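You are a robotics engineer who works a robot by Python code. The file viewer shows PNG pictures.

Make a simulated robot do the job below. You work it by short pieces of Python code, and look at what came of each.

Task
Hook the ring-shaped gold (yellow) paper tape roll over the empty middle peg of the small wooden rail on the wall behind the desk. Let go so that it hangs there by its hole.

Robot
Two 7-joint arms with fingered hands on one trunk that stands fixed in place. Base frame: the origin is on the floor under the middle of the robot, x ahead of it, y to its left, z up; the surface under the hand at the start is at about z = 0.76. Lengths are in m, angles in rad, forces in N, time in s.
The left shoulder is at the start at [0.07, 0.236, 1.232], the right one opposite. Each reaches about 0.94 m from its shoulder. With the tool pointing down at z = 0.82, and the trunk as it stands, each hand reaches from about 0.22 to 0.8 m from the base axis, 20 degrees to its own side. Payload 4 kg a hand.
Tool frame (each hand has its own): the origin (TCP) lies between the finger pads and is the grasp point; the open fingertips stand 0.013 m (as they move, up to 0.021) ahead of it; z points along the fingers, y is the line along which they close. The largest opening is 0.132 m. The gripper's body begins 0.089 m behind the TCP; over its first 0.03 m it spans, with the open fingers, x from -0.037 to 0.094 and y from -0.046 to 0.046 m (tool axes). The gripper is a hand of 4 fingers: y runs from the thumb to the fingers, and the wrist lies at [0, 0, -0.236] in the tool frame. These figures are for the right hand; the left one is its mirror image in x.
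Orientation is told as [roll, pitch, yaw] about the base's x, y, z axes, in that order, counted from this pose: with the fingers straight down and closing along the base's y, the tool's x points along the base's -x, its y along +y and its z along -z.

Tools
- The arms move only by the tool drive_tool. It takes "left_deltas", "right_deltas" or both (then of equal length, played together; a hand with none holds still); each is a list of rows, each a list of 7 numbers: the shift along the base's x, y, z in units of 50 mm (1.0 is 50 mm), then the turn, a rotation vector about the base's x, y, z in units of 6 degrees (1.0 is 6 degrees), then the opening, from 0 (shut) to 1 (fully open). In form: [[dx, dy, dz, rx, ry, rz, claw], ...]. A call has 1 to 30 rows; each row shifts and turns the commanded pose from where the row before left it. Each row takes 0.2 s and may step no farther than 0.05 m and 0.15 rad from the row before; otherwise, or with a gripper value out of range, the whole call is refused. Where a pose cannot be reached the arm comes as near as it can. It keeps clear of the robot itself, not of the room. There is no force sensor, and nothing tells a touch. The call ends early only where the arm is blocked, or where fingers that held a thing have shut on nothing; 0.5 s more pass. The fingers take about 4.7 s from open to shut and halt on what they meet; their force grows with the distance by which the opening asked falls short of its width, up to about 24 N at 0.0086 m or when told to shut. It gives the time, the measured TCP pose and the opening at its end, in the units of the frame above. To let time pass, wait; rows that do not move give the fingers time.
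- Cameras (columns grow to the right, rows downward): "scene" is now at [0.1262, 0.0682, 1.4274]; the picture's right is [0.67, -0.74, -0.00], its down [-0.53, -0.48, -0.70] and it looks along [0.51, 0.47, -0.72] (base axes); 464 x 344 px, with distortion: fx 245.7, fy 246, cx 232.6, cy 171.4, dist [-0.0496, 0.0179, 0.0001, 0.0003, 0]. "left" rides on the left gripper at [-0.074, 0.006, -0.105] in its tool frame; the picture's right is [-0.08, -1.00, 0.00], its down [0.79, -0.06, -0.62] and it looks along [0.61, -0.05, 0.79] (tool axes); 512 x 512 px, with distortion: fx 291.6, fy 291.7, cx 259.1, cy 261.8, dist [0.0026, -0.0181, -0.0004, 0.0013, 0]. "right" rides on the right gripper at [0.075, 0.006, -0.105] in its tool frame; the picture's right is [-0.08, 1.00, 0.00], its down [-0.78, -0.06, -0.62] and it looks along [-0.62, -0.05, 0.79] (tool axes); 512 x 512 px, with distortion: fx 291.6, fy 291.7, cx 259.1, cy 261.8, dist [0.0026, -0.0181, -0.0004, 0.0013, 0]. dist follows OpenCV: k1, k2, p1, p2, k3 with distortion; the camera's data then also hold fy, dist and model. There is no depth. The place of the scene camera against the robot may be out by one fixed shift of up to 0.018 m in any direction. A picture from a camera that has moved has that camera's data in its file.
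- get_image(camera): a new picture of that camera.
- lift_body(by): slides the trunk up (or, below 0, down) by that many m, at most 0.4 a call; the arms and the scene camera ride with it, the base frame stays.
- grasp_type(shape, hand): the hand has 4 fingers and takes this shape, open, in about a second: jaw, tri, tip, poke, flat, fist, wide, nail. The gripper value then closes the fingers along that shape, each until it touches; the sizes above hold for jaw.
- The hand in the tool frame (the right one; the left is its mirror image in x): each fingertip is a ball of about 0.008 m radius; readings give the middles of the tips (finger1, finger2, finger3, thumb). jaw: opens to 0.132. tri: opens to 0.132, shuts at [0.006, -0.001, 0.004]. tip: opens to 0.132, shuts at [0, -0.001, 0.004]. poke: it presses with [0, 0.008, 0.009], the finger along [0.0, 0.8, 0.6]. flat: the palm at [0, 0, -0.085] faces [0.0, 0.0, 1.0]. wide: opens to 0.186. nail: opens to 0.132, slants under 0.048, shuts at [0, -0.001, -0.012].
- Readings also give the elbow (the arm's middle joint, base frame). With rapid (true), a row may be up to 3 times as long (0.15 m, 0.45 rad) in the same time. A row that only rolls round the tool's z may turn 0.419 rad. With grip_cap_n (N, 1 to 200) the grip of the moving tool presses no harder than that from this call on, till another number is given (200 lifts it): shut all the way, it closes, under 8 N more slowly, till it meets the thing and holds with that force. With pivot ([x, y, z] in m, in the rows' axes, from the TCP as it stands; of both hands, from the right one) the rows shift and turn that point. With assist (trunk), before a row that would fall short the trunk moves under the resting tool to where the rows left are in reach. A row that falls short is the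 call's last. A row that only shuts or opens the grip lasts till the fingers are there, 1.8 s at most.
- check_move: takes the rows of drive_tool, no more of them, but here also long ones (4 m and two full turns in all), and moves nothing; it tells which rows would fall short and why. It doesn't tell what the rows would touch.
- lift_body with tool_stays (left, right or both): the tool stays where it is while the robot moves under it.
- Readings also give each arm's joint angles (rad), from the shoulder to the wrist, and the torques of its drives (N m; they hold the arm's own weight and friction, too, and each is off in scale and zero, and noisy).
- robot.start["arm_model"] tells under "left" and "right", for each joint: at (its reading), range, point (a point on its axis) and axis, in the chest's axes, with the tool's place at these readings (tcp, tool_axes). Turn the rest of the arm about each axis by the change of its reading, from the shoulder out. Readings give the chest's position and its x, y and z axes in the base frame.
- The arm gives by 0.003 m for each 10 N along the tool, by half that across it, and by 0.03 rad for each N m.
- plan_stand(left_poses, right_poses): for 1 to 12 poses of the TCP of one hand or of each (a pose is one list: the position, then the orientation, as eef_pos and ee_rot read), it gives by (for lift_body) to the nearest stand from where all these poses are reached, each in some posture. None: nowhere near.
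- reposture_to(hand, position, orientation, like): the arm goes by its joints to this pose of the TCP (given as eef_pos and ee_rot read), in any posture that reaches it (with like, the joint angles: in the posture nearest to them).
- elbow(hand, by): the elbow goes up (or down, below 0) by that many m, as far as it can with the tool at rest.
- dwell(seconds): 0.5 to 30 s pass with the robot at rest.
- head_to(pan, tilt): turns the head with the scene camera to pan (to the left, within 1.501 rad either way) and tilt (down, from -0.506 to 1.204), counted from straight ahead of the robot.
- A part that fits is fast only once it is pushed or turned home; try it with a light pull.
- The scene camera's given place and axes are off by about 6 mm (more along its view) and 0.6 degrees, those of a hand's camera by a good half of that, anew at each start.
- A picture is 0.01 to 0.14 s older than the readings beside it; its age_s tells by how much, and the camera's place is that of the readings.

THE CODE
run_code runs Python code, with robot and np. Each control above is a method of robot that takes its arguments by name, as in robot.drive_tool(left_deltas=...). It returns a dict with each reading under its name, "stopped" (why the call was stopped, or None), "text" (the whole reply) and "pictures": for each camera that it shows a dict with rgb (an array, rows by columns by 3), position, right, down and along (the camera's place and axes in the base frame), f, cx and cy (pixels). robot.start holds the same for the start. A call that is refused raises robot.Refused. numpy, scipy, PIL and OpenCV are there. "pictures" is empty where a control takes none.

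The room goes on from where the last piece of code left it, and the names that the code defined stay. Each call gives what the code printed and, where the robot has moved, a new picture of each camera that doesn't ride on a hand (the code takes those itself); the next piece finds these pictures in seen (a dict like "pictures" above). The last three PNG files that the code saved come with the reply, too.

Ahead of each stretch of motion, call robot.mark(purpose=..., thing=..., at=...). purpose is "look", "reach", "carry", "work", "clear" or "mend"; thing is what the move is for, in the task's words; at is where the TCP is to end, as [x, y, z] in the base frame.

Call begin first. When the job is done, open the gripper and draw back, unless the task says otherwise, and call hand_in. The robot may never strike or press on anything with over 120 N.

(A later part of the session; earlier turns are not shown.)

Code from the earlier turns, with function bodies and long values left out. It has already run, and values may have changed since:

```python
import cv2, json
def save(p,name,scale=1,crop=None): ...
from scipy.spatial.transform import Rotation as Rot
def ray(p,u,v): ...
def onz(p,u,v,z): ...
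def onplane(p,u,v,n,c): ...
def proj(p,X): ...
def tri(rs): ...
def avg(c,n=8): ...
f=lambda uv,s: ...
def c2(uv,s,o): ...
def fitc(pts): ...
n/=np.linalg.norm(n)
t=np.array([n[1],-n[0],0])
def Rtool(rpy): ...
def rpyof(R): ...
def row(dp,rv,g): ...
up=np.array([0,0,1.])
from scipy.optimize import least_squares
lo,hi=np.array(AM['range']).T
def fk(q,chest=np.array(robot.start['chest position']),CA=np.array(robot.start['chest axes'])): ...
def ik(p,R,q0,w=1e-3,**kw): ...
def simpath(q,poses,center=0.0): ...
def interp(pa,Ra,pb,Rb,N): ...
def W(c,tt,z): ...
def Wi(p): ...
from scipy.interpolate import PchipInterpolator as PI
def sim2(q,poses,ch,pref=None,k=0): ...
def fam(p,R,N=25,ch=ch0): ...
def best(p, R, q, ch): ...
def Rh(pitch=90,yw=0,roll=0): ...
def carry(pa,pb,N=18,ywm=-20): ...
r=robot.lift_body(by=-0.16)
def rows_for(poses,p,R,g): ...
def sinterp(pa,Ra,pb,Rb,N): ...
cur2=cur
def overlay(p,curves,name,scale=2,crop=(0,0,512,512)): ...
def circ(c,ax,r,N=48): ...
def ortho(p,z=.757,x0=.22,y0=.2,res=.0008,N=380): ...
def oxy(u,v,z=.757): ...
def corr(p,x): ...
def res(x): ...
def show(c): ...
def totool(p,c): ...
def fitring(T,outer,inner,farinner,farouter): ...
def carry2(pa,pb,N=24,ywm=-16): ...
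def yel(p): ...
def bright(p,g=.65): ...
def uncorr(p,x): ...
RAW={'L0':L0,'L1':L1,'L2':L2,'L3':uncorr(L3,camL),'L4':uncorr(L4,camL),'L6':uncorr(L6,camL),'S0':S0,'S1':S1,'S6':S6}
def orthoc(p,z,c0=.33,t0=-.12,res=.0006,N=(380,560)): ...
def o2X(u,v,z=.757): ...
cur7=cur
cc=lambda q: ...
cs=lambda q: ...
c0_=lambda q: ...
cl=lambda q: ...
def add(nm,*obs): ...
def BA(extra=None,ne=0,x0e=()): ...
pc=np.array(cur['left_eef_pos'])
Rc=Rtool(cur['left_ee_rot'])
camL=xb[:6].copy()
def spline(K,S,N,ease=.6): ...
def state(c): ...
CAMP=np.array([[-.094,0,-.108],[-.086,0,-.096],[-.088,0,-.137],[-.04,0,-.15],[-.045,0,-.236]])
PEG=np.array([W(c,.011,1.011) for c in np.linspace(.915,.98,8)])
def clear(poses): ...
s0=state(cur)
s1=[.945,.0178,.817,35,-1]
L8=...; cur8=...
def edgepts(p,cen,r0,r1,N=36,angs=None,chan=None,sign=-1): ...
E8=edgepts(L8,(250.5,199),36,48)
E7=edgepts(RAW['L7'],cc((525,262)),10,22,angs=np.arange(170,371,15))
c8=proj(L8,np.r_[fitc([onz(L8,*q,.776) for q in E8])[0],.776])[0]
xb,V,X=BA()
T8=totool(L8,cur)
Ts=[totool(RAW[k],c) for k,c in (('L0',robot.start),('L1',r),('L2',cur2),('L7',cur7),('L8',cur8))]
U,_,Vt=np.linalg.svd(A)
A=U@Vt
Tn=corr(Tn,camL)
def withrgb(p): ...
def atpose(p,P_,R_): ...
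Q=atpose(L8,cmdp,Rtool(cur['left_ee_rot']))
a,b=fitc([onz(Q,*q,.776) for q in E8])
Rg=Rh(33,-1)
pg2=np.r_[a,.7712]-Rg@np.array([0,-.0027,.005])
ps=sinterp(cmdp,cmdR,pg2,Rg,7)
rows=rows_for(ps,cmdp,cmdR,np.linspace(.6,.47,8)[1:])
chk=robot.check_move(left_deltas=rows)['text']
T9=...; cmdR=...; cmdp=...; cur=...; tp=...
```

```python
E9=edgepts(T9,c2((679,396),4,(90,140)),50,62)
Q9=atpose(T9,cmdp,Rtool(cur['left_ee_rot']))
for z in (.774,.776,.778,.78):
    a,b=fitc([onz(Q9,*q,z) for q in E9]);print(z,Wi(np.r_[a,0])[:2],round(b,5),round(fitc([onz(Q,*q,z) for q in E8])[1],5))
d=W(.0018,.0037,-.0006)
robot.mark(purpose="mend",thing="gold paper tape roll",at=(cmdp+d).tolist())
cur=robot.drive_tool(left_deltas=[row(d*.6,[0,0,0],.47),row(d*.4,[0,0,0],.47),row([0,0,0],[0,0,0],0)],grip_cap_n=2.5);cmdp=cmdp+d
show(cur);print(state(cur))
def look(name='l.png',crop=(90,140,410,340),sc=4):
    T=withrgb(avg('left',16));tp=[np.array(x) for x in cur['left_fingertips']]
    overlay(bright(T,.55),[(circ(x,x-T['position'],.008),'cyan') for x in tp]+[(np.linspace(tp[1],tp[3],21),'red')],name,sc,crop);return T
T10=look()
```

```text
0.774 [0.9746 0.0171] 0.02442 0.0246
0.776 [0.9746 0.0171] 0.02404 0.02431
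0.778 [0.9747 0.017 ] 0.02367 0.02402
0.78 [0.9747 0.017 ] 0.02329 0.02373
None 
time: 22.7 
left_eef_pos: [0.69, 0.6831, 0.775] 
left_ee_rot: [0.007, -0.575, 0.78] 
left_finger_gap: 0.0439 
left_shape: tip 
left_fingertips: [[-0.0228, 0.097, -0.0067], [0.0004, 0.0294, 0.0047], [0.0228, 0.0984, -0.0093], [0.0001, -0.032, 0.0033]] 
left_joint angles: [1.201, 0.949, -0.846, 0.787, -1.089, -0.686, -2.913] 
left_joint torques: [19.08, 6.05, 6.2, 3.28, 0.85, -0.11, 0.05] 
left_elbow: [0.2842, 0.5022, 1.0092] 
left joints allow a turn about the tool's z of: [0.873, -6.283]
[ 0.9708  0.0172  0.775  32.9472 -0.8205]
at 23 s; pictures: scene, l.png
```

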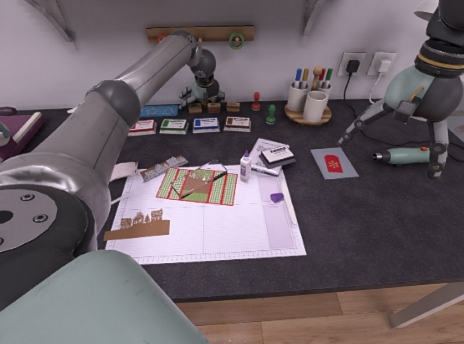

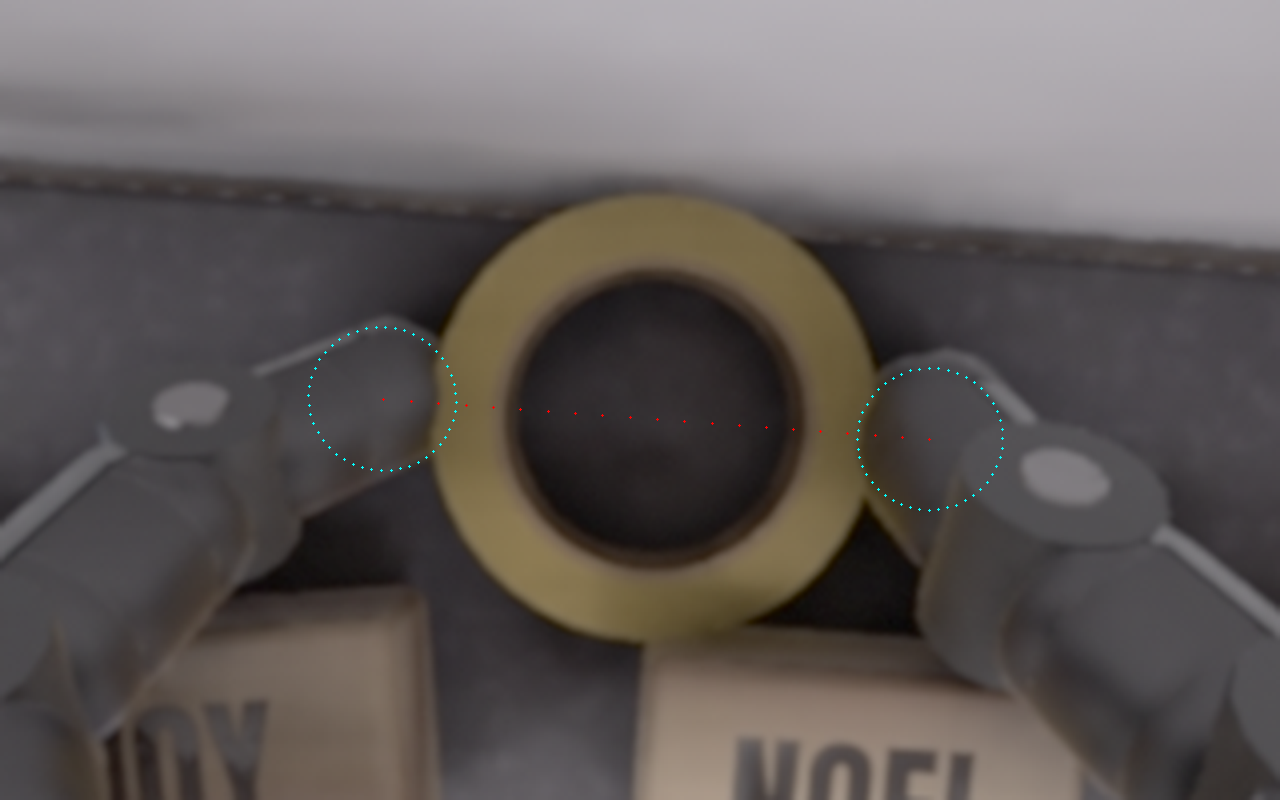

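```python
def ringpx(T,cen=None):
    cen=c2((655,418),4,(90,140)) if cen is None else cen
    E=edgepts(T,cen,46,64,angs=np.r_[np.arange(35,160,6),np.arange(215,340,6)]);a,b=fitc(E)
    e=cv2.fitEllipse(E.astype(np.float32))
    return np.r_[a,b],np.round(e[1],1),round(e[2])
print(ringpx(T10))
d=W(-.0005,0,.012)
robot.mark(purpose="mend",thing="gold paper tape roll",at=(cmdp+d).tolist())
cur=robot.drive_tool(left_deltas=[row(d*.3,[0,0,0],0),row(d*.4,[0,0,0],0),row(d*.3,[0,0,0],0)]);cmdp=cmdp+d
show(cur);T11=look('a.png');print(ringpx(T11))
cur=robot.dwell(seconds=1.0);show(cur);T12=look();print(ringpx(T12))
```

```text
(array([252.9242, 243.9033,  55.8197]), array([111.1, 112.9]), 96)
None 
time: 23.6 
left_eef_pos: [0.6896, 0.6832, 0.7889] 
left_ee_rot: [0.007, -0.575, 0.78] 
left_finger_gap: 0.0434 
left_shape: tip 
left_fingertips: [[-0.0229, 0.093, -0.0048], [0.0004, 0.0294, 0.0047], [0.0229, 0.0926, -0.005], [-0.0004, -0.0332, 0.0042]] 
left_joint angles: [1.272, 0.958, -0.949, 0.782, -1.115, -0.639, -2.866] 
left_joint torques: [20.05, 4.33, 6.41, 2.69, 0.9, -0.26, 0.0] 
left_elbow: [0.2839, 0.5057, 1.0244] 
left joints allow a turn about the tool's z of: [0.175, -6.283]
(array([252.6882, 243.8916,  55.756 ]), array([111.1, 112.4]), 102)
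None 
time: 24.6 
left_eef_pos: [0.6897, 0.6831, 0.7888] 
left_ee_rot: [0.008, -0.575, 0.78] 
left_finger_gap: 0.0434 
left_shape: tip 
left_fingertips: [[-0.0229, 0.093, -0.0048], [0.0004, 0.0294, 0.0047], [0.0229, 0.0926, -0.005], [-0.0004, -0.0332, 0.0042]] 
left_joint angles: [1.272, 0.958, -0.948, 0.782, -1.115, -0.641, -2.866] 
left_joint torques: [19.69, 4.93, 6.2, 2.83, 0.96, -0.19, 0.06] 
left_elbow: [0.2839, 0.5057, 1.0244]
(array([252.6882, 243.9042,  55.7584]), array([111.1, 112.4]), 102)
at 25 s; pictures: scene, a.png, l.png
```

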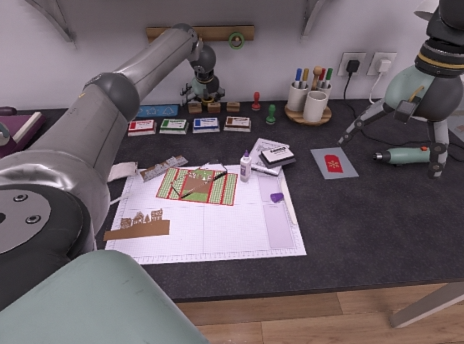

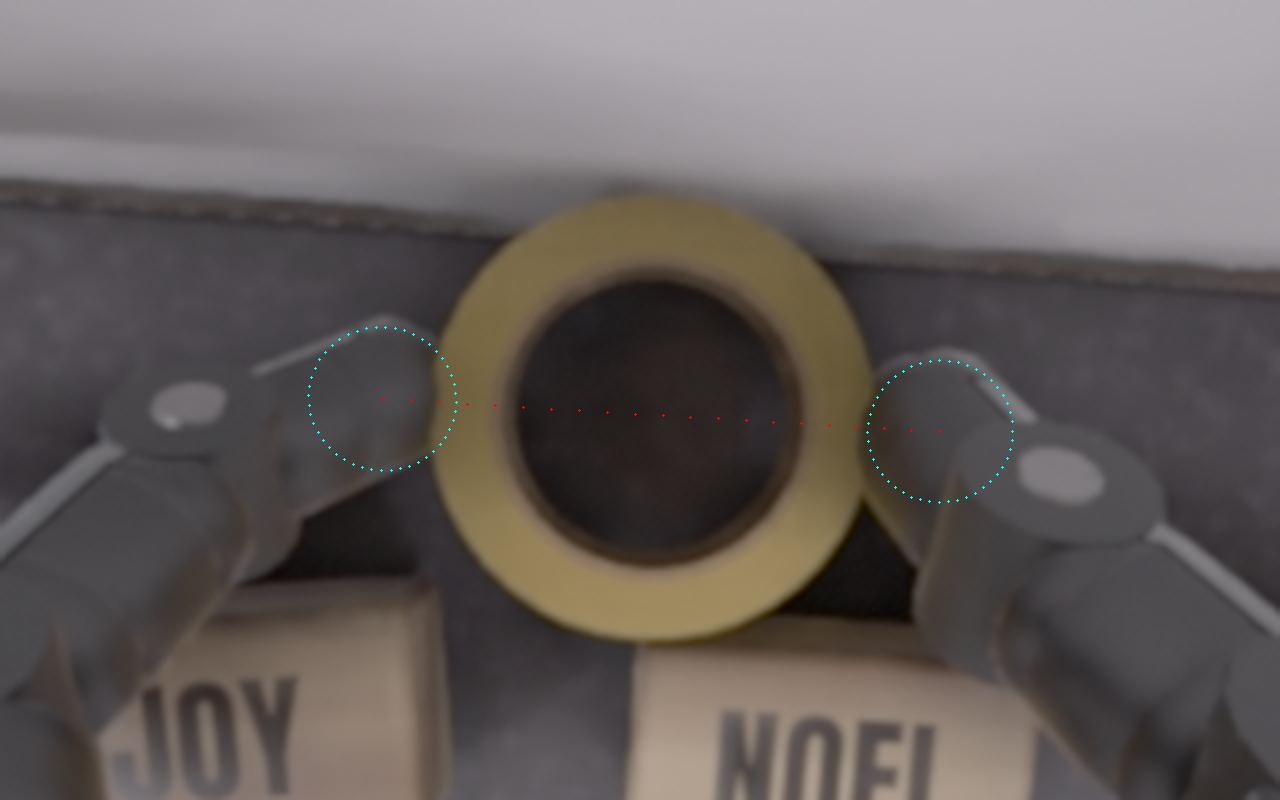

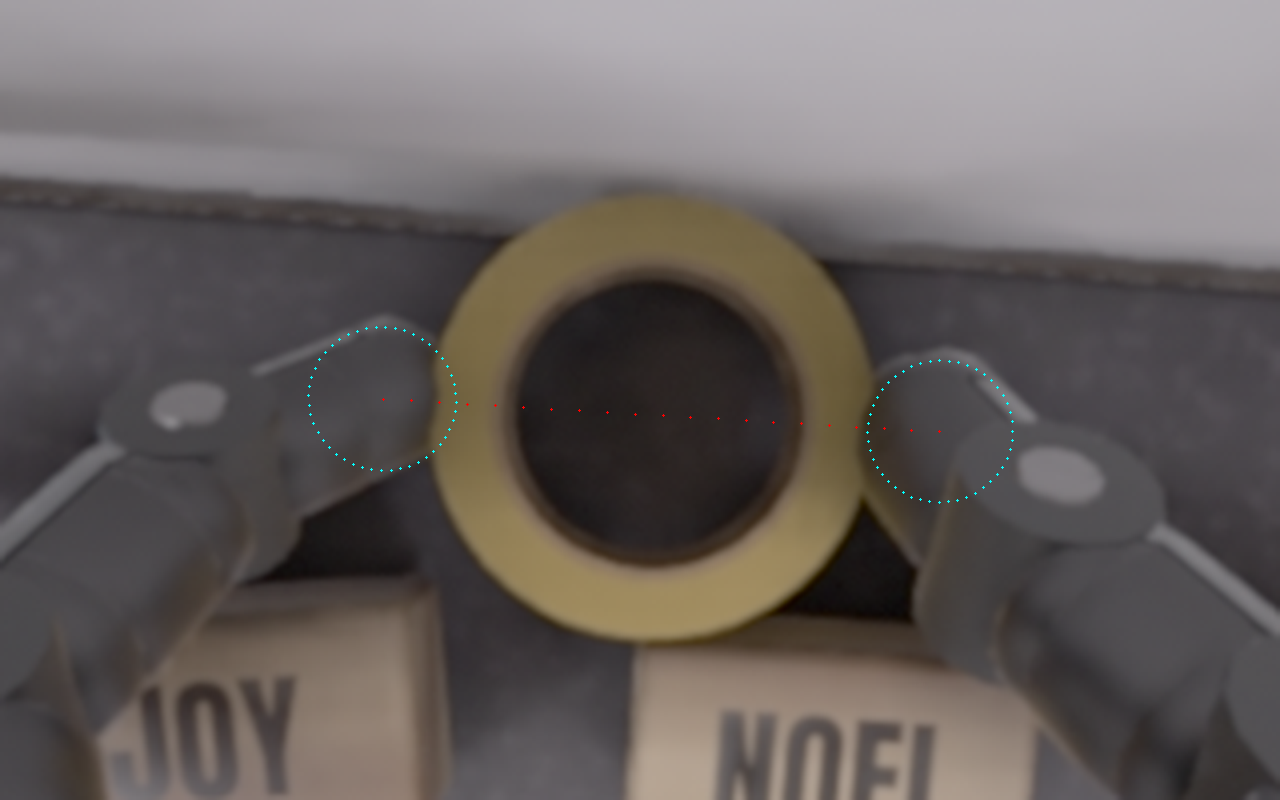

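```python
qc=np.array(cur['left_joint angles']);ch=np.array(cur['chest position'])
s0=np.r_[Wi(cmdp),33,-1];print(s0)
def plan(th,cend=.865,ywm=-1,N=28):
    return spline([s0,[s0[0]-.004,s0[1],.812,34,-1],[.925,.017,.835,44,(ywm-1)/2],[.865,.015,.885,62,ywm],[.848,.012,.955,(62+th)/2+2,ywm],[cend,.010,1.012,th,-1]],[0,.12,.3,.52,.76,1],N,.4)
for th in (105,112,120):
    ps=plan(th);rows=rows_for(ps,cmdp,cmdR,0);print(th,clear(ps))
    print(robot.check_move(left_deltas=rows+[row(n*.095,[0,0,0],0)])['text'])
print(sim2(qc,plan(112),ch,(lo+hi)/2,.1)[1::2])
print(fam(W(.865,.01,1.012),Rh(112,-1),50,ch));print(fam(W(.96,.01,1.0),Rh(112,-1),50,ch))
```

```text
[ 0.9716  0.0173  0.7868 33.     -1.    ]
105 (np.float64(0.02236633271491559), np.float64(0.0016845234378983776))
left hand would fall short: row 20, 21, 22, 23, 24, 25, 26, 27, 28, 29 (row 20: joint 7 at its end (1 is at the shoulder); short by 0.011 m and 0.07 rad; another posture of the arm reaches the last pose; with assist the robot looks for a place from which the rows are in reach)
left fingertips at the last pose, as now bent (base frame): [[0.604, 0.738, 1.033], [0.66, 0.703, 1.014], [0.612, 0.746, 0.989], [0.703, 0.66, 1.014]]
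112 (np.float64(0.02236633271491559), np.float64(0.0016845234378983776))
left hand would fall short: row 19, 20, 21, 22, 23, 24, 25, 26, 27, 28, 29 (row 19: joint 7 at its end (1 is at the shoulder); short by 0.009 m and 0.07 rad; another posture of the arm reaches the last pose; with assist the robot looks for a place from which the rows are in reach)
left fingertips at the last pose, as now bent (base frame): [[0.602, 0.736, 1.032], [0.66, 0.703, 1.014], [0.614, 0.748, 0.989], [0.702, 0.66, 1.014]]
120 (np.float64(0.02236633271491559), np.float64(0.0016845234378983776))
left hand would fall short: row 18, 19, 20, 21, 22, 23, 24, 25, 26, 27, 28, 29 (row 18: joint 7 at its end (1 is at the shoulder); short by 0.003 m and 0.017 rad; another posture of the arm reaches the last pose; with assist the robot looks for a place from which the rows are in reach)
left fingertips at the last pose, as now bent (base frame): [[0.6, 0.734, 1.03], [0.66, 0.703, 1.015], [0.617, 0.75, 0.99], [0.702, 0.659, 1.015]]
[[ 1.3132  0.9583 -1.0079  0.7672 -1.1168 -0.604  -2.8513  0.2879  0.5056  1.0313  0.    ]
 [ 1.3394  0.98   -1.0467  0.8129 -1.1386 -0.5961 -2.8054  0.2835  0.5099  1.0372  0.    ]
 [ 1.3241  1.0359 -1.0632  0.9487 -1.151  -0.6121 -2.7189  0.2678  0.5215  1.0373  0.    ]
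 [ 1.2528  1.136  -1.0541  1.2004 -1.1365 -0.673  -2.5823  0.2369  0.5402  1.0327  0.    ]
 [ 1.1785  1.2214 -1.0288  1.422  -1.1105 -0.7601 -2.4745  0.2089  0.5538  1.0313  0.    ]
 [ 1.0997  1.2995 -0.9911  1.6344 -1.0871 -0.8749 -2.3765  0.1828  0.5642  1.033   0.    ]
 [ 1.0183  1.3643 -0.9557  1.8062 -1.0204 -1.0094 -2.3339  0.161   0.5713  1.0363  0.    ]
 [ 0.9379  1.4303 -0.9603  1.9242 -0.7804 -1.1476 -2.4471  0.1399  0.5769  1.0421  0.0001]
 [ 0.8766  1.5052 -1.107   2.012  -0.0381 -1.2619 -2.9644  0.1175  0.5814  1.0497  0.0003]
 [ 2.2105  1.4132 -2.5656  2.0028  0.2135 -1.3378 -3.002   0.1425  0.577   1.093   0.0211]
 [ 2.1458  1.0172 -2.5656  1.8979 -1.4661 -1.5512 -1.122   0.2493  0.5231  1.1566  0.0117]
 [ 2.1149  1.0189 -2.5656  1.849  -1.4661 -1.6697 -1.0955  0.2514  0.5235  1.1508  0.0065]
 [ 2.0841  1.0105 -2.5656  1.7904 -1.4661 -1.7596 -1.0637  0.2559  0.5218  1.1463  0.0035]
 [ 2.0557  0.9966 -2.5656  1.7304 -1.4661 -1.8231 -1.0309  0.2614  0.519   1.1428  0.0018]]
[[ 0.8121  1.2432 -1.3105  1.7306  1.466  -0.7886  2.1283  0.177   0.5557  0.9806]
 [ 0.4427  1.1572 -0.8006  1.7567  1.3264 -0.6693  2.0537  0.1579  0.5456  0.9359]
 [ 0.2166  0.9775 -0.39    1.7876  1.1404 -0.5291  1.9423  0.1417  0.5179  0.8783]
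 [-0.8484  2.5427 -0.3236  1.849   0.6178 -1.6832 -2.3366  0.3001  0.4408  1.2351]
 [ 0.1652  0.8672 -0.2364  1.8029  1.0364 -0.4615  1.8769  0.1375  0.4967  0.8492]
 [-0.7987  2.4857 -0.2332  1.8702  0.2408 -1.6693 -2.0917  0.2848  0.4543  1.2385]
 [-0.8003  2.3584  0.0124  1.8564 -0.5196 -1.6782 -1.5992  0.2681  0.4815  1.2205]
 [-0.8267  2.3233  0.0923  1.8407 -0.713  -1.6892 -1.4734  0.2668  0.4883  1.2107]
 [-0.8663  2.2857  0.1842  1.8193 -0.9111 -1.7061 -1.3452  0.2662  0.4952  1.1982]
 [-0.9564  2.2224  0.3543  1.7758 -1.2159 -1.7488 -1.1527  0.2656  0.5062  1.1738]
 [ 0.2441  0.1919  0.3981  1.8657  0.3578 -0.2006  1.437   0.1795  0.3148  0.7498]
 [-1.0707  2.1572  0.5471  1.7306 -1.4661 -1.812  -1.0134  0.2629  0.517   1.1466]
 [ 0.3637 -0.0218  0.6156  1.8734  0.0994 -0.1709  1.2697  0.2172  0.2471  0.7556]
 [ 0.9856 -0.4014  1.4566  1.8457 -0.6587 -0.2806  0.7782  0.3483  0.1296  0.8911]
 [ 1.2872 -0.3862  1.8398  1.8172 -0.9291 -0.4001  0.6028  0.3872  0.1339  0.9702]
 [ 1.4163 -0.3462  2.0089  1.8017 -1.0467 -0.4679  0.5275  0.4     0.1456  1.0065]]
[[ 1.2131  1.1854 -1.7614  1.3427  1.1582 -0.8423  2.6425  0.2165  0.5469  1.0101]
 [ 0.9596  1.1723 -1.3922  1.3525  1.1221 -0.7393  2.5386  0.2064  0.5447  0.9823]
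 [ 0.6177  1.0794 -0.8444  1.3758  1.0311 -0.5672  2.3632  0.1934  0.5318  0.933 ]
 [ 0.4819  0.9841 -0.5675  1.3941  0.9529 -0.4603  2.2462  0.1886  0.5165  0.9008]
 [ 0.3999  0.8659 -0.3301  1.4147  0.8553 -0.3556  2.119   0.1875  0.4946  0.8685]
 [ 0.3611  0.7213 -0.1072  1.4376  0.728  -0.2512  1.9705  0.1916  0.4634  0.8363]
 [-0.9784  2.4375 -0.0877  1.4969 -0.0216 -1.4393 -1.8657  0.305   0.4637  1.1923]
 [-1.0021  2.4843 -0.0533  1.4812 -0.3757 -1.4294 -1.532   0.3172  0.4502  1.1926]
 [-1.0613  2.5528 -0.0325  1.4354 -0.7426 -1.3901 -1.1545  0.3364  0.4305  1.1847]
 [ 0.3813  0.4673  0.2162  1.472   0.4734 -0.116   1.7051  0.2123  0.3991  0.7978]
 [ 0.4705  0.2418  0.498   1.4922  0.2038 -0.0454  1.4458  0.2454  0.3343  0.7865]
 [ 0.6482  0.0186  0.8448  1.4949 -0.1307 -0.0363  1.1339  0.2956  0.2666  0.8075]
 [ 0.82   -0.0958  1.119   1.482  -0.3672 -0.0807  0.9101  0.3337  0.2315  0.8438]
 [ 0.9509 -0.1441  1.3145  1.4674 -0.5172 -0.1339  0.7626  0.3576  0.2168  0.8757]
 [ 1.529  -0.0618  2.1829  1.3783 -1.0224 -0.554   0.1627  0.4168  0.2409  1.0389]
 [ 1.6502  0.0242  2.3892  1.3575 -1.1044 -0.6996  0.0131  0.4171  0.2665  1.0761]]
at 25 s; pictures: scene
```

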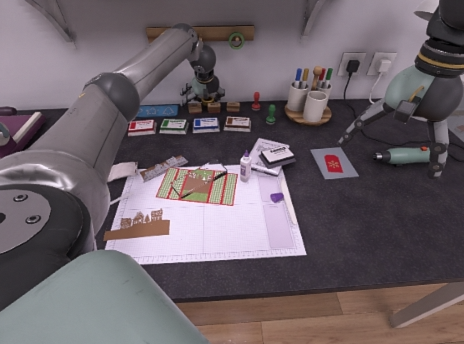

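```python
Rnow=Rtool(cur['left_ee_rot'])
axT=Rnow.T@(-up);print(axT)
# ring centre (mid plane) in tool frame
E12=edgepts(T12,c2((655,418),4,(90,140)),46,64,angs=np.r_[np.arange(35,160,6),np.arange(215,340,6)])
def rres(x): return [np.linalg.norm(onplane(Tn,*q,axT,x@axT)-x)-.024 for q in E12]
topT=least_squares(rres,np.zeros(3),x_scale=.001).x;cenT=topT+axT*.0073;print(topT,cenT)
Rg=Rh(33,-1)
def Rring(pitch,yw,phi):
    # ring axis pitched from straight down toward the wall, yawed, and rolled phi about it
    return Rot.from_rotvec(up*np.radians(yw)).as_matrix()@Rot.from_rotvec(t*np.radians(pitch)).as_matrix()@Rot.from_rotvec(up*np.radians(phi+1)).as_matrix()@Rg
def posering(c,tt,z,pitch,yw,phi):
    R=Rring(pitch,yw,phi);return W(c,tt,z)-R@cenT,R
for yw in (-1,-14):
  for phi in (45,70,95,120,145,220,250):
    for c in (.955,.88):
        p,R=posering(c,.011,1.01,82,yw,phi)
        q,e=best(p,R,np.array([1.1,1.1,-1.4,1.4,.6,-.9,-3.7+np.radians(phi)]),ch)
        pts=fk(q,chest=ch)[2]
        print(yw,phi,c,q.round(2),round(e,4),'elbow',Wi(pts[3]).round(2),'j5',Wi(pts[4]).round(2))
```

```text
[ 0.5438 -0.0067  0.8392]
[-0.0026 -0.0007 -0.0005] [ 0.0014 -0.0008  0.0057]
-1 45 0.955 [ 1.71  0.95 -2.4   1.28  1.05 -1.58 -2.71] 0.0001 elbow [ 0.57 -0.15  1.08] j5 [0.72 0.03 0.92]
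-1 45 0.88 [ 1.83  1.11 -2.16  1.69 -0.49 -1.83 -1.51] 0.0 elbow [ 0.56 -0.2   1.1 ] j5 [0.65 0.05 1.  ]
-1 70 0.955 [ 1.58  1.01 -1.93  1.32  0.6  -1.65 -2.21] 0.0 elbow [ 0.56 -0.16  1.06] j5 [0.71 0.06 0.97]
-1 70 0.88 [ 1.64  1.14 -1.86  1.67  0.   -1.86 -1.73] 0.0 elbow [ 0.56 -0.2   1.07] j5 [0.65 0.06 1.01]
-1 95 0.955 [ 1.34  0.99 -1.39  1.3   0.54 -1.67 -2.06] 0.0 elbow [ 0.56 -0.16  1.03] j5 [0.72 0.08 1.01]
-1 95 0.88 [ 1.25  1.11 -1.22  1.65  0.04 -1.88 -1.64] 0.0 elbow [ 0.55 -0.2   1.02] j5 [0.66 0.06 1.04]
-1 120 0.955 [ 1.14  0.93 -0.88  1.31  0.49 -1.67 -1.92] 0.0 elbow [ 0.56 -0.15  0.99] j5 [0.72 0.08 1.05]
-1 120 0.88 [ 0.96  1.01 -0.67  1.65  0.06 -1.88 -1.54] 0.0 elbow [ 0.55 -0.19  0.98] j5 [0.66 0.05 1.07]
-1 145 0.955 [ 1.    0.82 -0.43  1.34  0.44 -1.65 -1.78] 0.0 elbow [ 0.55 -0.13  0.96] j5 [0.72 0.06 1.08]
-1 145 0.88 [ 0.8   0.86 -0.24  1.68  0.07 -1.85 -1.44] 0.0 elbow [ 0.53 -0.16  0.93] j5 [0.66 0.03 1.09]
-1 220 0.955 [ 1.61  1.41 -1.25  1.42 -0.93 -0.34  1.01] 0.0 elbow [ 0.52 -0.29  1.08] j5 [ 0.73 -0.12  1.18]
-1 220 0.88 [ 1.49  1.55 -1.11  1.75 -1.03 -0.42  1.22] 0.0 elbow [ 0.49 -0.33  1.08] j5 [ 0.66 -0.13  1.19]
-1 250 0.955 [ 1.31  1.58 -1.19  1.55 -0.42 -0.18  1.41] 0.0 elbow [ 0.49 -0.34  1.08] j5 [ 0.71 -0.17  1.11]
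-1 250 0.88 [ 1.28  1.75 -1.2   1.86 -0.4  -0.3   1.53] 0.0 elbow [ 0.45 -0.38  1.09] j5 [ 0.64 -0.17  1.11]
-14 45 0.955 [ 1.68  1.11 -2.31  1.42  1.13 -1.28 -2.77] 0.0 elbow [ 0.56 -0.2   1.07] j5 [ 0.7  -0.02  0.91]
-14 45 0.88 [ 1.86  1.11 -2.57  1.63  1.45 -1.37 -3.  ] 0.0315 elbow [ 0.55 -0.2   1.09] j5 [ 0.66 -0.02  0.91]
-14 70 0.955 [ 1.52  1.16 -1.87  1.5   0.75 -1.42 -2.35] 0.0 elbow [ 0.55 -0.21  1.05] j5 [0.69 0.01 0.96]
-14 70 0.88 [ 1.81  1.26 -1.99  1.83 -0.36 -1.66 -1.38] 0.0 elbow [ 0.54 -0.25  1.09] j5 [0.63 0.01 1.04]
-14 95 0.955 [ 1.06  1.11 -1.03  1.51  0.51 -1.47 -2.16] 0.0 elbow [ 0.55 -0.21  1.  ] j5 [0.69 0.03 1.01]
-14 95 0.88 [ 1.15  1.25 -1.2   1.82  0.34 -1.68 -1.9 ] 0.0 elbow [ 0.54 -0.25  1.03] j5 [0.63 0.02 1.02]
-14 120 0.955 [ 0.84  0.93 -0.45  1.49  0.41 -1.51 -2.09] 0.0 elbow [ 0.54 -0.17  0.95] j5 [0.7  0.04 1.05]
-14 120 0.88 [ 0.71  1.04 -0.42  1.8   0.31 -1.71 -1.9 ] 0.0 elbow [ 0.53 -0.22  0.95] j5 [0.64 0.02 1.05]
-14 145 0.955 [ 0.82  0.73 -0.03  1.48  0.17 -1.55 -1.88] 0.0 elbow [ 0.53 -0.13  0.92] j5 [0.71 0.01 1.09]
-14 145 0.88 [ 0.66  0.76  0.01  1.78  0.18 -1.74 -1.82] 0.0 elbow [ 0.51 -0.16  0.89] j5 [0.65 0.01 1.08]
-14 220 0.955 [ 1.57  1.43 -1.19  1.3  -0.92 -0.07  0.78] 0.0 elbow [ 0.52 -0.3   1.08] j5 [ 0.74 -0.16  1.18]
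-14 220 0.88 [ 1.33  1.6  -0.99  1.67 -0.91 -0.14  0.98] 0.0 elbow [ 0.48 -0.35  1.08] j5 [ 0.67 -0.16  1.18]
-14 250 0.955 [ 1.29  1.57 -1.17  1.39 -0.44  0.17  1.27] 0.0 elbow [ 0.49 -0.33  1.07] j5 [ 0.73 -0.2   1.11]
-14 250 0.88 [ 1.16  1.77 -1.14  1.73 -0.32  0.06  1.42] 0.0 elbow [ 0.44 -0.38  1.1 ] j5 [ 0.67 -0.21  1.11]
at 25 s; pictures: none, as the robot has not moved
```

```python
def rspline(K,S,N,ease=.4):
    F=PI(S,np.array(K,float));u=np.linspace(0,1,N+1)[1:];u=(1-ease)*u+ease*u*u*(3-2*u)
    return [posering(*F(s)) for s in u]
HP=[([-.083,0,-.108],.018),([-.086,0,-.135],.005),([0,0,-.12],.048),([0,0,-.18],.04),([0,0,-.236],.048),([.04,0,-.095],.012),([.04,0,-.125],.012),
    ([0,.03,.005],.008),([0,.045,-.017],.012),([0,.052,-.048],.013),([0,-.033,.004],.01),([0,-.045,-.02],.014),([0,-.057,-.05],.016)]
for x in (-.023,.023): HP+=[([x,.098,-.008],.009),([x,.085,-.03],.012),([x,.06,-.055],.013)]
HP+=[(p,.008) for p in circ(cenT,axT,.02,12)]
HX=np.array([h[0] for h in HP]);HR=np.array([h[1] for h in HP])
OBS={'mid':(np.array([W(c,.011,1.011) for c in np.linspace(.917,.98,14)]),.005),
 'side':(np.array([W(c,tt,1.011) for c in np.linspace(.915,.98,14) for tt in(-.1,.121)]+[p for tt in(-.1,.121) for p in circ(W(.945,tt,.998),n,.023,16)]),.006),
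 'glue':(np.array([W(.585,.114,z) for z in (.8,.83,.85)]),.015),
 'knobs':(np.array([W(.92,.19,.81),W(.84,.22,.81)]),.02)}
def clear2(poses):
    o={k:9 for k in list(OBS)+['wall','low','top']}
    for p,R in poses:
        Q=p+HX@R.T
        for k,(Y,rr) in OBS.items(): o[k]=min(o[k],(np.linalg.norm(Q[:,None]-Y[None],axis=2)-HR[:,None]-rr).min())
        o['wall']=min(o['wall'],(1.0-Q@n-HR).min());o['top']=min(o['top'],(1.15-Q[:,2]-HR).min())
        m=(Q@n-HR)<.95;o['low']=min(o['low'],(Q[m,2]-HR[m]-.786).min())
    return {k:round(float(v),3) for k,v in o.items()}
r0=np.r_[Wi(cmdp+cmdR@cenT),0,-1,0];print(r0)
for yw,phi in ((-1,92),(-6,92),(-12,92)):
    ps=rspline([r0,[r0[0]-.003,r0[1],.808,1,-1,0],[.925,.017,.835,10,yw*.4,6],[.868,.015,.887,30,yw,33],[.855,.012,.957,58,yw,68],[.875,.011,1.014,84,yw,phi]],[0,.13,.31,.53,.77,1],26)
    ins=[posering(c,.011,1.011,84,yw,phi) for c in (.9,.925,.95)]
    print(yw,phi,clear2(ps[5:]),clear2(ins))
    rows=rows_for(ps+ins,cmdp,cmdR,0);print(np.linalg.norm(np.array(rows)[:,3:6],axis=1).max()*.1047)
    print(robot.check_move(left_deltas=rows)['text'])
    if yw==-6: print(sim2(qc,ps+ins,ch,(lo+hi)/2,.05)[::2])
```

```text
[ 0.9735  0.0181  0.7813  0.     -1.      0.    ]
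-1 92 {'mid': 0.01, 'side': 0.063, 'glue': 0.114, 'knobs': 0.092, 'wall': 0.012, 'low': 0.021, 'top': 0.058} {'mid': 0.007, 'side': 0.021, 'glue': 0.155, 'knobs': 0.151, 'wall': 0.039, 'low': 0.119, 'top': 0.061}
0.15317249940593108
left hand would fall short: row 16, 17, 18, 19, 20, 21, 22, 23, 24, 25, 26, 27, 28 (row 16: joint 3, 5 at its end (1 is at the shoulder); short by 0.011 m and 0.105 rad; another posture of the arm reaches the last pose; with assist the robot looks for a place from which the rows are in reach)
left fingertips at the last pose, as now bent (base frame): [[0.64, 0.657, 0.92], [0.668, 0.669, 0.982], [0.685, 0.647, 0.919], [0.671, 0.674, 1.043]]
-6 92 {'mid': 0.01, 'side': 0.063, 'glue': 0.112, 'knobs': 0.092, 'wall': 0.012, 'low': 0.021, 'top': 0.058} {'mid': 0.007, 'side': 0.03, 'glue': 0.149, 'knobs': 0.153, 'wall': 0.039, 'low': 0.119, 'top': 0.061}
0.1531724994059309
left hand would fall short: row 17, 18, 19, 20, 21, 22, 23, 24, 25, 26, 27, 28 (row 17: joint 3, 5 at its end (1 is at the shoulder); short by 0.015 m and 0.157 rad; another posture of the arm reaches the last pose; with assist the robot looks for a place from which the rows are in reach)
left fingertips at the last pose, as now bent (base frame): [[0.639, 0.66, 0.92], [0.668, 0.669, 0.982], [0.683, 0.646, 0.919], [0.671, 0.674, 1.043]]
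[[ 1.2876  0.9498 -0.9654  0.7551 -1.1056 -0.622  -2.8789  0.2888  0.5041  1.0263  0.    ]
 [ 1.3132  0.9634 -0.9887  0.7819 -1.1297 -0.6205 -2.8492  0.2865  0.5069  1.0322  0.    ]
 [ 1.3222  0.9917 -1.0037  0.8496 -1.1535 -0.6288 -2.7973  0.2794  0.5128  1.0356  0.    ]
 [ 1.2661  1.0774 -0.9987  1.0838 -1.1829 -0.6862 -2.6201  0.2537  0.53    1.0313  0.    ]
 [ 1.2037  1.1565 -0.9872  1.3277 -1.212  -0.7874 -2.4034  0.2286  0.544   1.0288  0.    ]
 [ 1.1624  1.1835 -0.9664  1.518  -1.3112 -0.9566 -2.0891  0.2189  0.5485  1.0262  0.    ]
 [ 1.5649  1.1669 -1.5156  1.6303 -1.4661 -1.0022 -1.492   0.2349  0.5437  1.0722  0.0004]
 [ 2.1239  0.9137 -2.3797  1.6678 -1.4661 -0.8067 -0.8166  0.2766  0.4984  1.1726  0.0001]
 [ 2.2015  0.7595 -2.5656  1.6373 -1.4661 -0.7161 -0.4132  0.298   0.4634  1.2057  0.0146]
 [ 2.2122  0.744  -2.5656  1.587  -1.4661 -0.7254 -0.194   0.2994  0.4593  1.2102  0.0357]
 [ 2.2206  0.7361 -2.5656  1.5513 -1.4661 -0.7519 -0.0109  0.2996  0.4572  1.2132  0.0463]
 [ 2.2239  0.7305 -2.5656  1.5205 -1.4661 -0.7877  0.1451  0.3001  0.4557  1.2147  0.0498]
 [ 2.2216  0.726  -2.5656  1.4941 -1.4661 -0.8283  0.2712  0.3012  0.4544  1.2148  0.0494]
 [ 2.1628  0.6829 -2.5656  1.3905 -1.4661 -0.839   0.3269  0.3168  0.4426  1.2061  0.029 ]
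 [ 2.0669  0.6491 -2.5213  1.2019 -1.4174 -0.8531  0.2329  0.3348  0.4321  1.186   0.    ]]
-12 92 {'mid': 0.01, 'side': 0.063, 'glue': 0.114, 'knobs': 0.092, 'wall': 0.012, 'low': 0.021, 'top': 0.058} {'mid': 0.007, 'side': 0.041, 'glue': 0.145, 'knobs': 0.156, 'wall': 0.038, 'low': 0.119, 'top': 0.061}
0.15317249940593097
left hand would fall short: row 18, 19, 20, 21, 22, 23, 24, 25, 26, 27 (row 18: joint 3, 5 at its end (1 is at the shoulder); short by 0.013 m and 0.14 rad; another posture of the arm reaches the last pose; with assist the robot looks for a place from which the rows are in reach)
left fingertips at the last pose, as now bent (base frame): [[0.638, 0.663, 0.92], [0.667, 0.669, 0.982], [0.68, 0.645, 0.919], [0.671, 0.674, 1.043]]
at 25 s; pictures: scene
```

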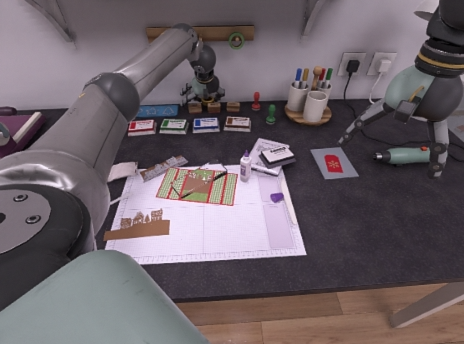

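```python
def mk(yw,phi,cend=.872,N=30):
    return rspline([r0,[r0[0]-.003,r0[1],.808,1,-1,0],[.925,.017,.835,13,-3,0],[.868,.015,.89,40,-9,10],[.852,.012,.96,66,(yw-9)/2,phi*.52],[cend,.011,1.016,84,yw,phi]],[0,.11,.27,.5,.75,1],N,.3)
for yw,phi in ((-1,90),(-8,80),(-8,95),(-13,90)):
    ps=mk(yw,phi,N=27)
    ins=[posering(c,.011,1.011,84,yw,phi) for c in (.9,.925,.95)]
    print(yw,phi,clear2(ps[5:]),clear2(ins))
    rows=rows_for(ps+ins,cmdp,cmdR,0);print(np.linalg.norm(np.array(rows)[:,3:6],axis=1).max()*.1047)
    print(robot.check_move(left_deltas=rows)['text'])
    if yw==-8 and phi==95: print(sim2(qc,ps+ins,ch,(lo+hi)/2,.05)[1::2]);print([clear2([p])['mid'] for p in ps])
```

```text
-1 90 {'mid': 0.013, 'side': 0.063, 'glue': 0.055, 'knobs': 0.094, 'wall': 0.021, 'low': 0.024, 'top': 0.057} {'mid': 0.007, 'side': 0.021, 'glue': 0.151, 'knobs': 0.152, 'wall': 0.039, 'low': 0.118, 'top': 0.062}
0.15189659039339543
every row is in reach
left fingertips at the last pose, as now bent (base frame): [[0.638, 0.659, 0.92], [0.667, 0.669, 0.982], [0.683, 0.65, 0.918], [0.672, 0.673, 1.043]]
-8 80 {'mid': 0.013, 'side': 0.063, 'glue': 0.056, 'knobs': 0.094, 'wall': 0.021, 'low': 0.024, 'top': 0.063} {'mid': 0.007, 'side': 0.036, 'glue': 0.122, 'knobs': 0.164, 'wall': 0.039, 'low': 0.115, 'top': 0.068}
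0.12897459271026424
left hand would fall short: row 18, 19, 20, 21, 22 (row 18: joint 3, 7 at its end (1 is at the shoulder); short by 0.011 m and 0.122 rad; another posture of the arm reaches the last pose; with assist the robot looks for a place from which the rows are in reach)
left fingertips at the last pose, as now bent (base frame): [[0.627, 0.677, 0.924], [0.664, 0.674, 0.982], [0.669, 0.661, 0.915], [0.675, 0.669, 1.042]]
-8 95 {'mid': 0.013, 'side': 0.063, 'glue': 0.06, 'knobs': 0.094, 'wall': 0.021, 'low': 0.024, 'top': 0.054} {'mid': 0.007, 'side': 0.034, 'glue': 0.153, 'knobs': 0.152, 'wall': 0.038, 'low': 0.12, 'top': 0.059}
0.1536825405483273
every row is in reach
left fingertips at the last pose, as now bent (base frame): [[0.641, 0.657, 0.919], [0.668, 0.668, 0.982], [0.685, 0.642, 0.92], [0.67, 0.675, 1.042]]
[[ 1.3046  0.9581 -0.9761  0.7716 -1.1236 -0.624  -2.8615  0.2874  0.5058  1.0303  0.    ]
 [ 1.3197  0.9842 -0.9934  0.8317 -1.1494 -0.6299 -2.8154  0.2813  0.5113  1.0349  0.    ]
 [ 1.2466  1.0963 -0.9927  1.1039 -1.1475 -0.6637 -2.6709  0.2476  0.5336  1.0297  0.    ]
 [ 1.1478  1.23   -0.9941  1.4105 -1.0739 -0.7326 -2.5448  0.205   0.5552  1.0292  0.    ]
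 [ 1.0538  1.3481 -1.0024  1.6573 -0.9234 -0.8425 -2.4863  0.167   0.5695  1.0354  0.    ]
 [ 0.9494  1.4515 -1.0327  1.8574 -0.6405 -1.0056 -2.5082  0.1342  0.5783  1.0449  0.    ]
 [ 0.8704  1.4903 -1.1027  1.9574 -0.1775 -1.1825 -2.7017  0.1213  0.5806  1.0462  0.0001]
 [ 1.5774  1.4065 -2.0252  1.9539  0.5693 -1.3735 -3.002   0.1542  0.5747  1.0582  0.0008]
 [ 2.032   1.2324 -2.5656  1.9261  0.5929 -1.5975 -2.5906  0.1989  0.5586  1.1064  0.0001]
 [ 1.9596  1.2042 -2.4183  1.8931  0.4837 -1.7231 -2.2996  0.2116  0.5534  1.1042  0.    ]
 [ 1.8286  1.2081 -2.1893  1.8546  0.419  -1.7872 -2.1062  0.2164  0.5523  1.0914  0.    ]
 [ 1.6792  1.2135 -1.9395  1.8168  0.3992 -1.8127 -1.9718  0.2188  0.5518  1.0763  0.    ]
 [ 1.5238  1.2133 -1.6872  1.7842  0.4072 -1.8114 -1.8818  0.2199  0.5511  1.0607  0.    ]
 [ 1.3528  1.1803 -1.4446  1.6693  0.378  -1.7244 -1.849   0.2276  0.546   1.0405  0.    ]
 [ 1.2703  1.1129 -1.2825  1.4771  0.2431 -1.5833 -1.8011  0.2446  0.5349  1.0265  0.    ]]
[0.024, 0.024, 0.026, 0.024, 0.02, 0.015, 0.013, 0.017, 0.024, 0.041, 0.063, 0.084, 0.102, 0.095, 0.085, 0.076, 0.068, 0.061, 0.055, 0.051, 0.047, 0.044, 0.042, 0.04, 0.038, 0.036, 0.034]
-13 90 {'mid': 0.013, 'side': 0.063, 'glue': 0.062, 'knobs': 0.094, 'wall': 0.021, 'low': 0.024, 'top': 0.057} {'mid': 0.006, 'side': 0.043, 'glue': 0.14, 'knobs': 0.157, 'wall': 0.037, 'low': 0.118, 'top': 0.062}
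0.14229335876083288
left hand would fall short: row 18, 19, 20, 21 (row 18: joint 3, 7 at its end (1 is at the shoulder); short by 0.007 m and 0.087 rad; another posture of the arm reaches the last pose; with assist the robot looks for a place from which the rows are in reach)
left fingertips at the last pose, as now bent (base frame): [[0.636, 0.667, 0.92], [0.667, 0.67, 0.982], [0.678, 0.648, 0.918], [0.672, 0.673, 1.043]]
at 25 s; pictures: scene
```

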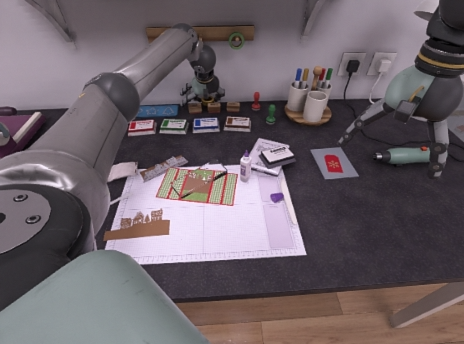

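```python
YW,PHI=-6,90
N=30
ref=rspline([r0,[r0[0]-.003,r0[1],.807,1,-1,0],[.922,.017,.824,9,-2,0],[.868,.015,.875,34,-6,10],[.855,.012,.955,64,-6,48],[.872,.011,1.016,84,YW,PHI]],[0,.11,.28,.5,.75,1],N,.3)
qs=sim2(qc,ref[:8],ch)[:,:7]
qe,e=best(*ref[-1],np.array([1.2,1.2,-1.2,1.75,.1,-1.8,-1.7]),ch);print(qe,e)
Q0=np.vstack([qs,np.linspace(qs[-1],qe,N-7)[1:]])
def tres(x):
    Qq=x.reshape(N,7);o=[]
    for k in range(N):
        a,B,_=fk(Qq[k],chest=ch);p,R=ref[k]
        o+=[(a+B@cenT-p-R@cenT)*100,(B-R).ravel()*(20 if k<5 or k==N-1 else (.3 if k<8 else 0))]
    F=np.vstack([qc,Qq,Qq[-1]]);o+=[np.diff(F,axis=0).ravel(),2*np.diff(F,2,axis=0).ravel()]
    return np.concatenate(o)
so=least_squares(tres,Q0.ravel(),bounds=(np.tile(lo+.08,N),np.tile(hi-.08,N)),max_nfev=40)
Qo=so.x.reshape(N,7);print(Qo[1::2].round(2))
ps=[]
for k in range(N):
    B=Rot.from_matrix(fk(Qo[k],chest=ch)[1]).as_matrix() if 4<k<N-1 else ref[k][1]
    ps.append((ref[k][0]+ref[k][1]@cenT-B@cenT,B))
rows=rows_for(ps,cmdp,cmdR,0);print((np.linalg.norm(np.array(rows)[:,3:6],axis=1)*.1047).round(2))
print(clear2(ps[:5]),clear2(ps[5:]));print(robot.check_move(left_deltas=rows)['text'])
print(sim2(qc,ps,ch,(lo+hi)/2,.05)[1::2].round(2))
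print(np.array([Wi(R@axT) for p,R in ps[1::2]]).round(2))
```

```text
[ 1.3224  1.1945 -1.3556  1.7575 -0.0055 -1.8238 -1.6002] 1.4542806288106108e-05
[[ 1.29  0.95 -0.95  0.77 -1.12 -0.64 -2.88]
 [ 1.3   0.97 -0.95  0.81 -1.14 -0.65 -2.84]
 [ 1.27  1.02 -0.95  0.95 -1.18 -0.68 -2.76]
 [ 1.22  1.08 -0.95  1.16 -1.23 -0.76 -2.64]
 [ 1.16  1.14 -0.97  1.37 -1.24 -0.87 -2.51]
 [ 1.12  1.2  -0.98  1.57 -1.25 -1.   -2.38]
 [ 1.08  1.25 -0.99  1.73 -1.22 -1.13 -2.24]
 [ 1.05  1.28 -1.    1.82 -1.16 -1.27 -2.11]
 [ 1.02  1.3  -1.    1.87 -1.08 -1.4  -1.98]
 [ 1.01  1.29 -1.    1.9  -0.99 -1.52 -1.85]
 [ 1.01  1.28 -0.99  1.9  -0.89 -1.62 -1.71]
 [ 1.01  1.24 -0.97  1.88 -0.79 -1.71 -1.58]
 [ 1.02  1.2  -0.95  1.83 -0.68 -1.78 -1.46]
 [ 1.04  1.16 -0.93  1.78 -0.59 -1.82 -1.35]
 [ 1.06  1.13 -0.91  1.74 -0.54 -1.84 -1.28]]
[0.   0.   0.01 0.01 0.01 0.02 0.04 0.05 0.06 0.06 0.06 0.07 0.07 0.08 0.09 0.1  0.1  0.11 0.12 0.12 0.13 0.13 0.13 0.13 0.14 0.13 0.13 0.12 0.1  0.07]
{'mid': 0.024, 'side': 0.067, 'glue': 0.247, 'knobs': 0.085, 'wall': -0.001, 'low': -0.007, 'top': 0.092} {'mid': 0.023, 'side': 0.056, 'glue': 0.083, 'knobs': 0.089, 'wall': 0.014, 'low': 0.019, 'top': 0.057}
every row is in reach
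left fingertips at the last pose, as now bent (base frame): [[0.582, 0.607, 0.925], [0.612, 0.614, 0.987], [0.626, 0.593, 0.923], [0.617, 0.617, 1.048]]
[[ 1.3   0.96 -0.98  0.77 -1.12 -0.62 -2.86  0.29  0.51  1.03  0.  ]
 [ 1.32  0.98 -1.    0.81 -1.14 -0.62 -2.83  0.28  0.51  1.03  0.  ]
 [ 1.3   1.03 -1.01  0.95 -1.17 -0.65 -2.74  0.27  0.52  1.03  0.  ]
 [ 1.26  1.09 -1.02  1.16 -1.22 -0.73 -2.62  0.25  0.53  1.03  0.  ]
 [ 1.21  1.15 -1.04  1.37 -1.24 -0.85 -2.49  0.23  0.54  1.03  0.  ]
 [ 1.16  1.21 -1.04  1.57 -1.24 -0.99 -2.36  0.21  0.55  1.03  0.  ]
 [ 1.11  1.26 -1.03  1.73 -1.22 -1.13 -2.23  0.2   0.56  1.03  0.  ]
 [ 1.06  1.28 -1.02  1.82 -1.16 -1.26 -2.11  0.19  0.56  1.03  0.  ]
 [ 1.03  1.3  -1.01  1.87 -1.08 -1.39 -1.98  0.18  0.56  1.02  0.  ]
 [ 1.02  1.29 -1.    1.9  -1.01 -1.52 -1.83  0.18  0.56  1.02  0.  ]
 [ 0.99  1.27 -0.96  1.9  -0.94 -1.62 -1.68  0.19  0.56  1.02  0.  ]
 [ 0.98  1.22 -0.92  1.87 -0.87 -1.72 -1.53  0.2   0.55  1.01  0.  ]
 [ 0.98  1.17 -0.88  1.82 -0.79 -1.79 -1.4   0.21  0.55  1.    0.  ]
 [ 0.99  1.12 -0.84  1.77 -0.73 -1.84 -1.27  0.22  0.54  1.    0.  ]
 [ 1.01  1.09 -0.81  1.72 -0.69 -1.86 -1.19  0.23  0.53  0.99  0.  ]]
[[ 0.01  0.01 -1.  ]
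 [ 0.02  0.01 -1.  ]
 [ 0.05 -0.01 -1.  ]
 [ 0.11 -0.07 -0.99]
 [ 0.21 -0.12 -0.97]
 [ 0.33 -0.14 -0.93]
 [ 0.46 -0.11 -0.88]
 [ 0.57 -0.05 -0.82]
 [ 0.67  0.02 -0.74]
 [ 0.77  0.09 -0.64]
 [ 0.84  0.14 -0.52]
 [ 0.9   0.17 -0.4 ]
 [ 0.95  0.16 -0.27]
 [ 0.98  0.13 -0.16]
 [ 0.99  0.1  -0.1 ]]
at 25 s; pictures: scene
```

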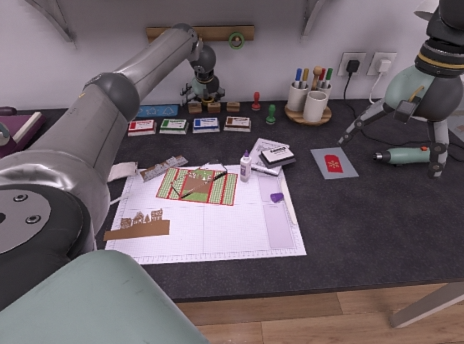

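```python
ins=[posering(c,.011,1.011,84,YW,PHI) for c in (.89,.91,.93,.955)]
chk=robot.check_move(left_deltas=rows_for(ps[1::2]+ins,cmdp,cmdR,0))['text'];print(chk)
if chk.startswith('every'):
    robot.mark(purpose="carry",thing="gold paper tape roll",at=ps[-1][0].tolist())
    cur=robot.drive_tool(left_deltas=rows);show(cur);cur13=cur;cmdp,cmdR=ps[-1]
    print(np.array(cur['left_eef_pos'])-cmdp,Rot.from_matrix(Rtool(cur['left_ee_rot'])@cmdR.T).as_rotvec())
    RAW['L13']=avg('left',16);T13=withrgb(RAW['L13']);print(ringpx(T13))
    RAW['S13']=avg('scene');save(bright(T13,.75),'l.png',2);save(RAW['S13'],'s.png',6,(110,0,310,150))
```

```text
every row is in reach
left fingertips at the last pose, as now bent (base frame): [[0.64, 0.666, 0.92], [0.671, 0.673, 0.982], [0.684, 0.652, 0.918], [0.675, 0.677, 1.043]]
None 
time: 31.1 
left_eef_pos: [0.6137, 0.6106, 1.0166] 
left_ee_rot: [-1.48, -0.059, 2.839] 
left_finger_gap: 0.0435 
left_shape: tip 
left_fingertips: [[-0.0229, 0.093, -0.0048], [0.0004, 0.0294, 0.0047], [0.0229, 0.0926, -0.005], [-0.0004, -0.0332, 0.0042]] 
left_joint angles: [1.011, 1.101, -0.806, 1.742, -0.651, -1.866, -1.227] 
left_joint torques: [16.58, 7.51, 9.22, 1.93, 0.59, -0.39, 0.09] 
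left_elbow: [0.2325, 0.5353, 0.9967] 
left joints allow a turn about the tool's z of: [2.094, -5.411]
[ 0.0002 -0.0011  0.0008] [-0.0021  0.0028  0.0015]
(array([252.616 , 243.5319,  55.4886]), array([110.1, 111.4]), 4)
at 31 s; pictures: scene, l.png, s.png
```

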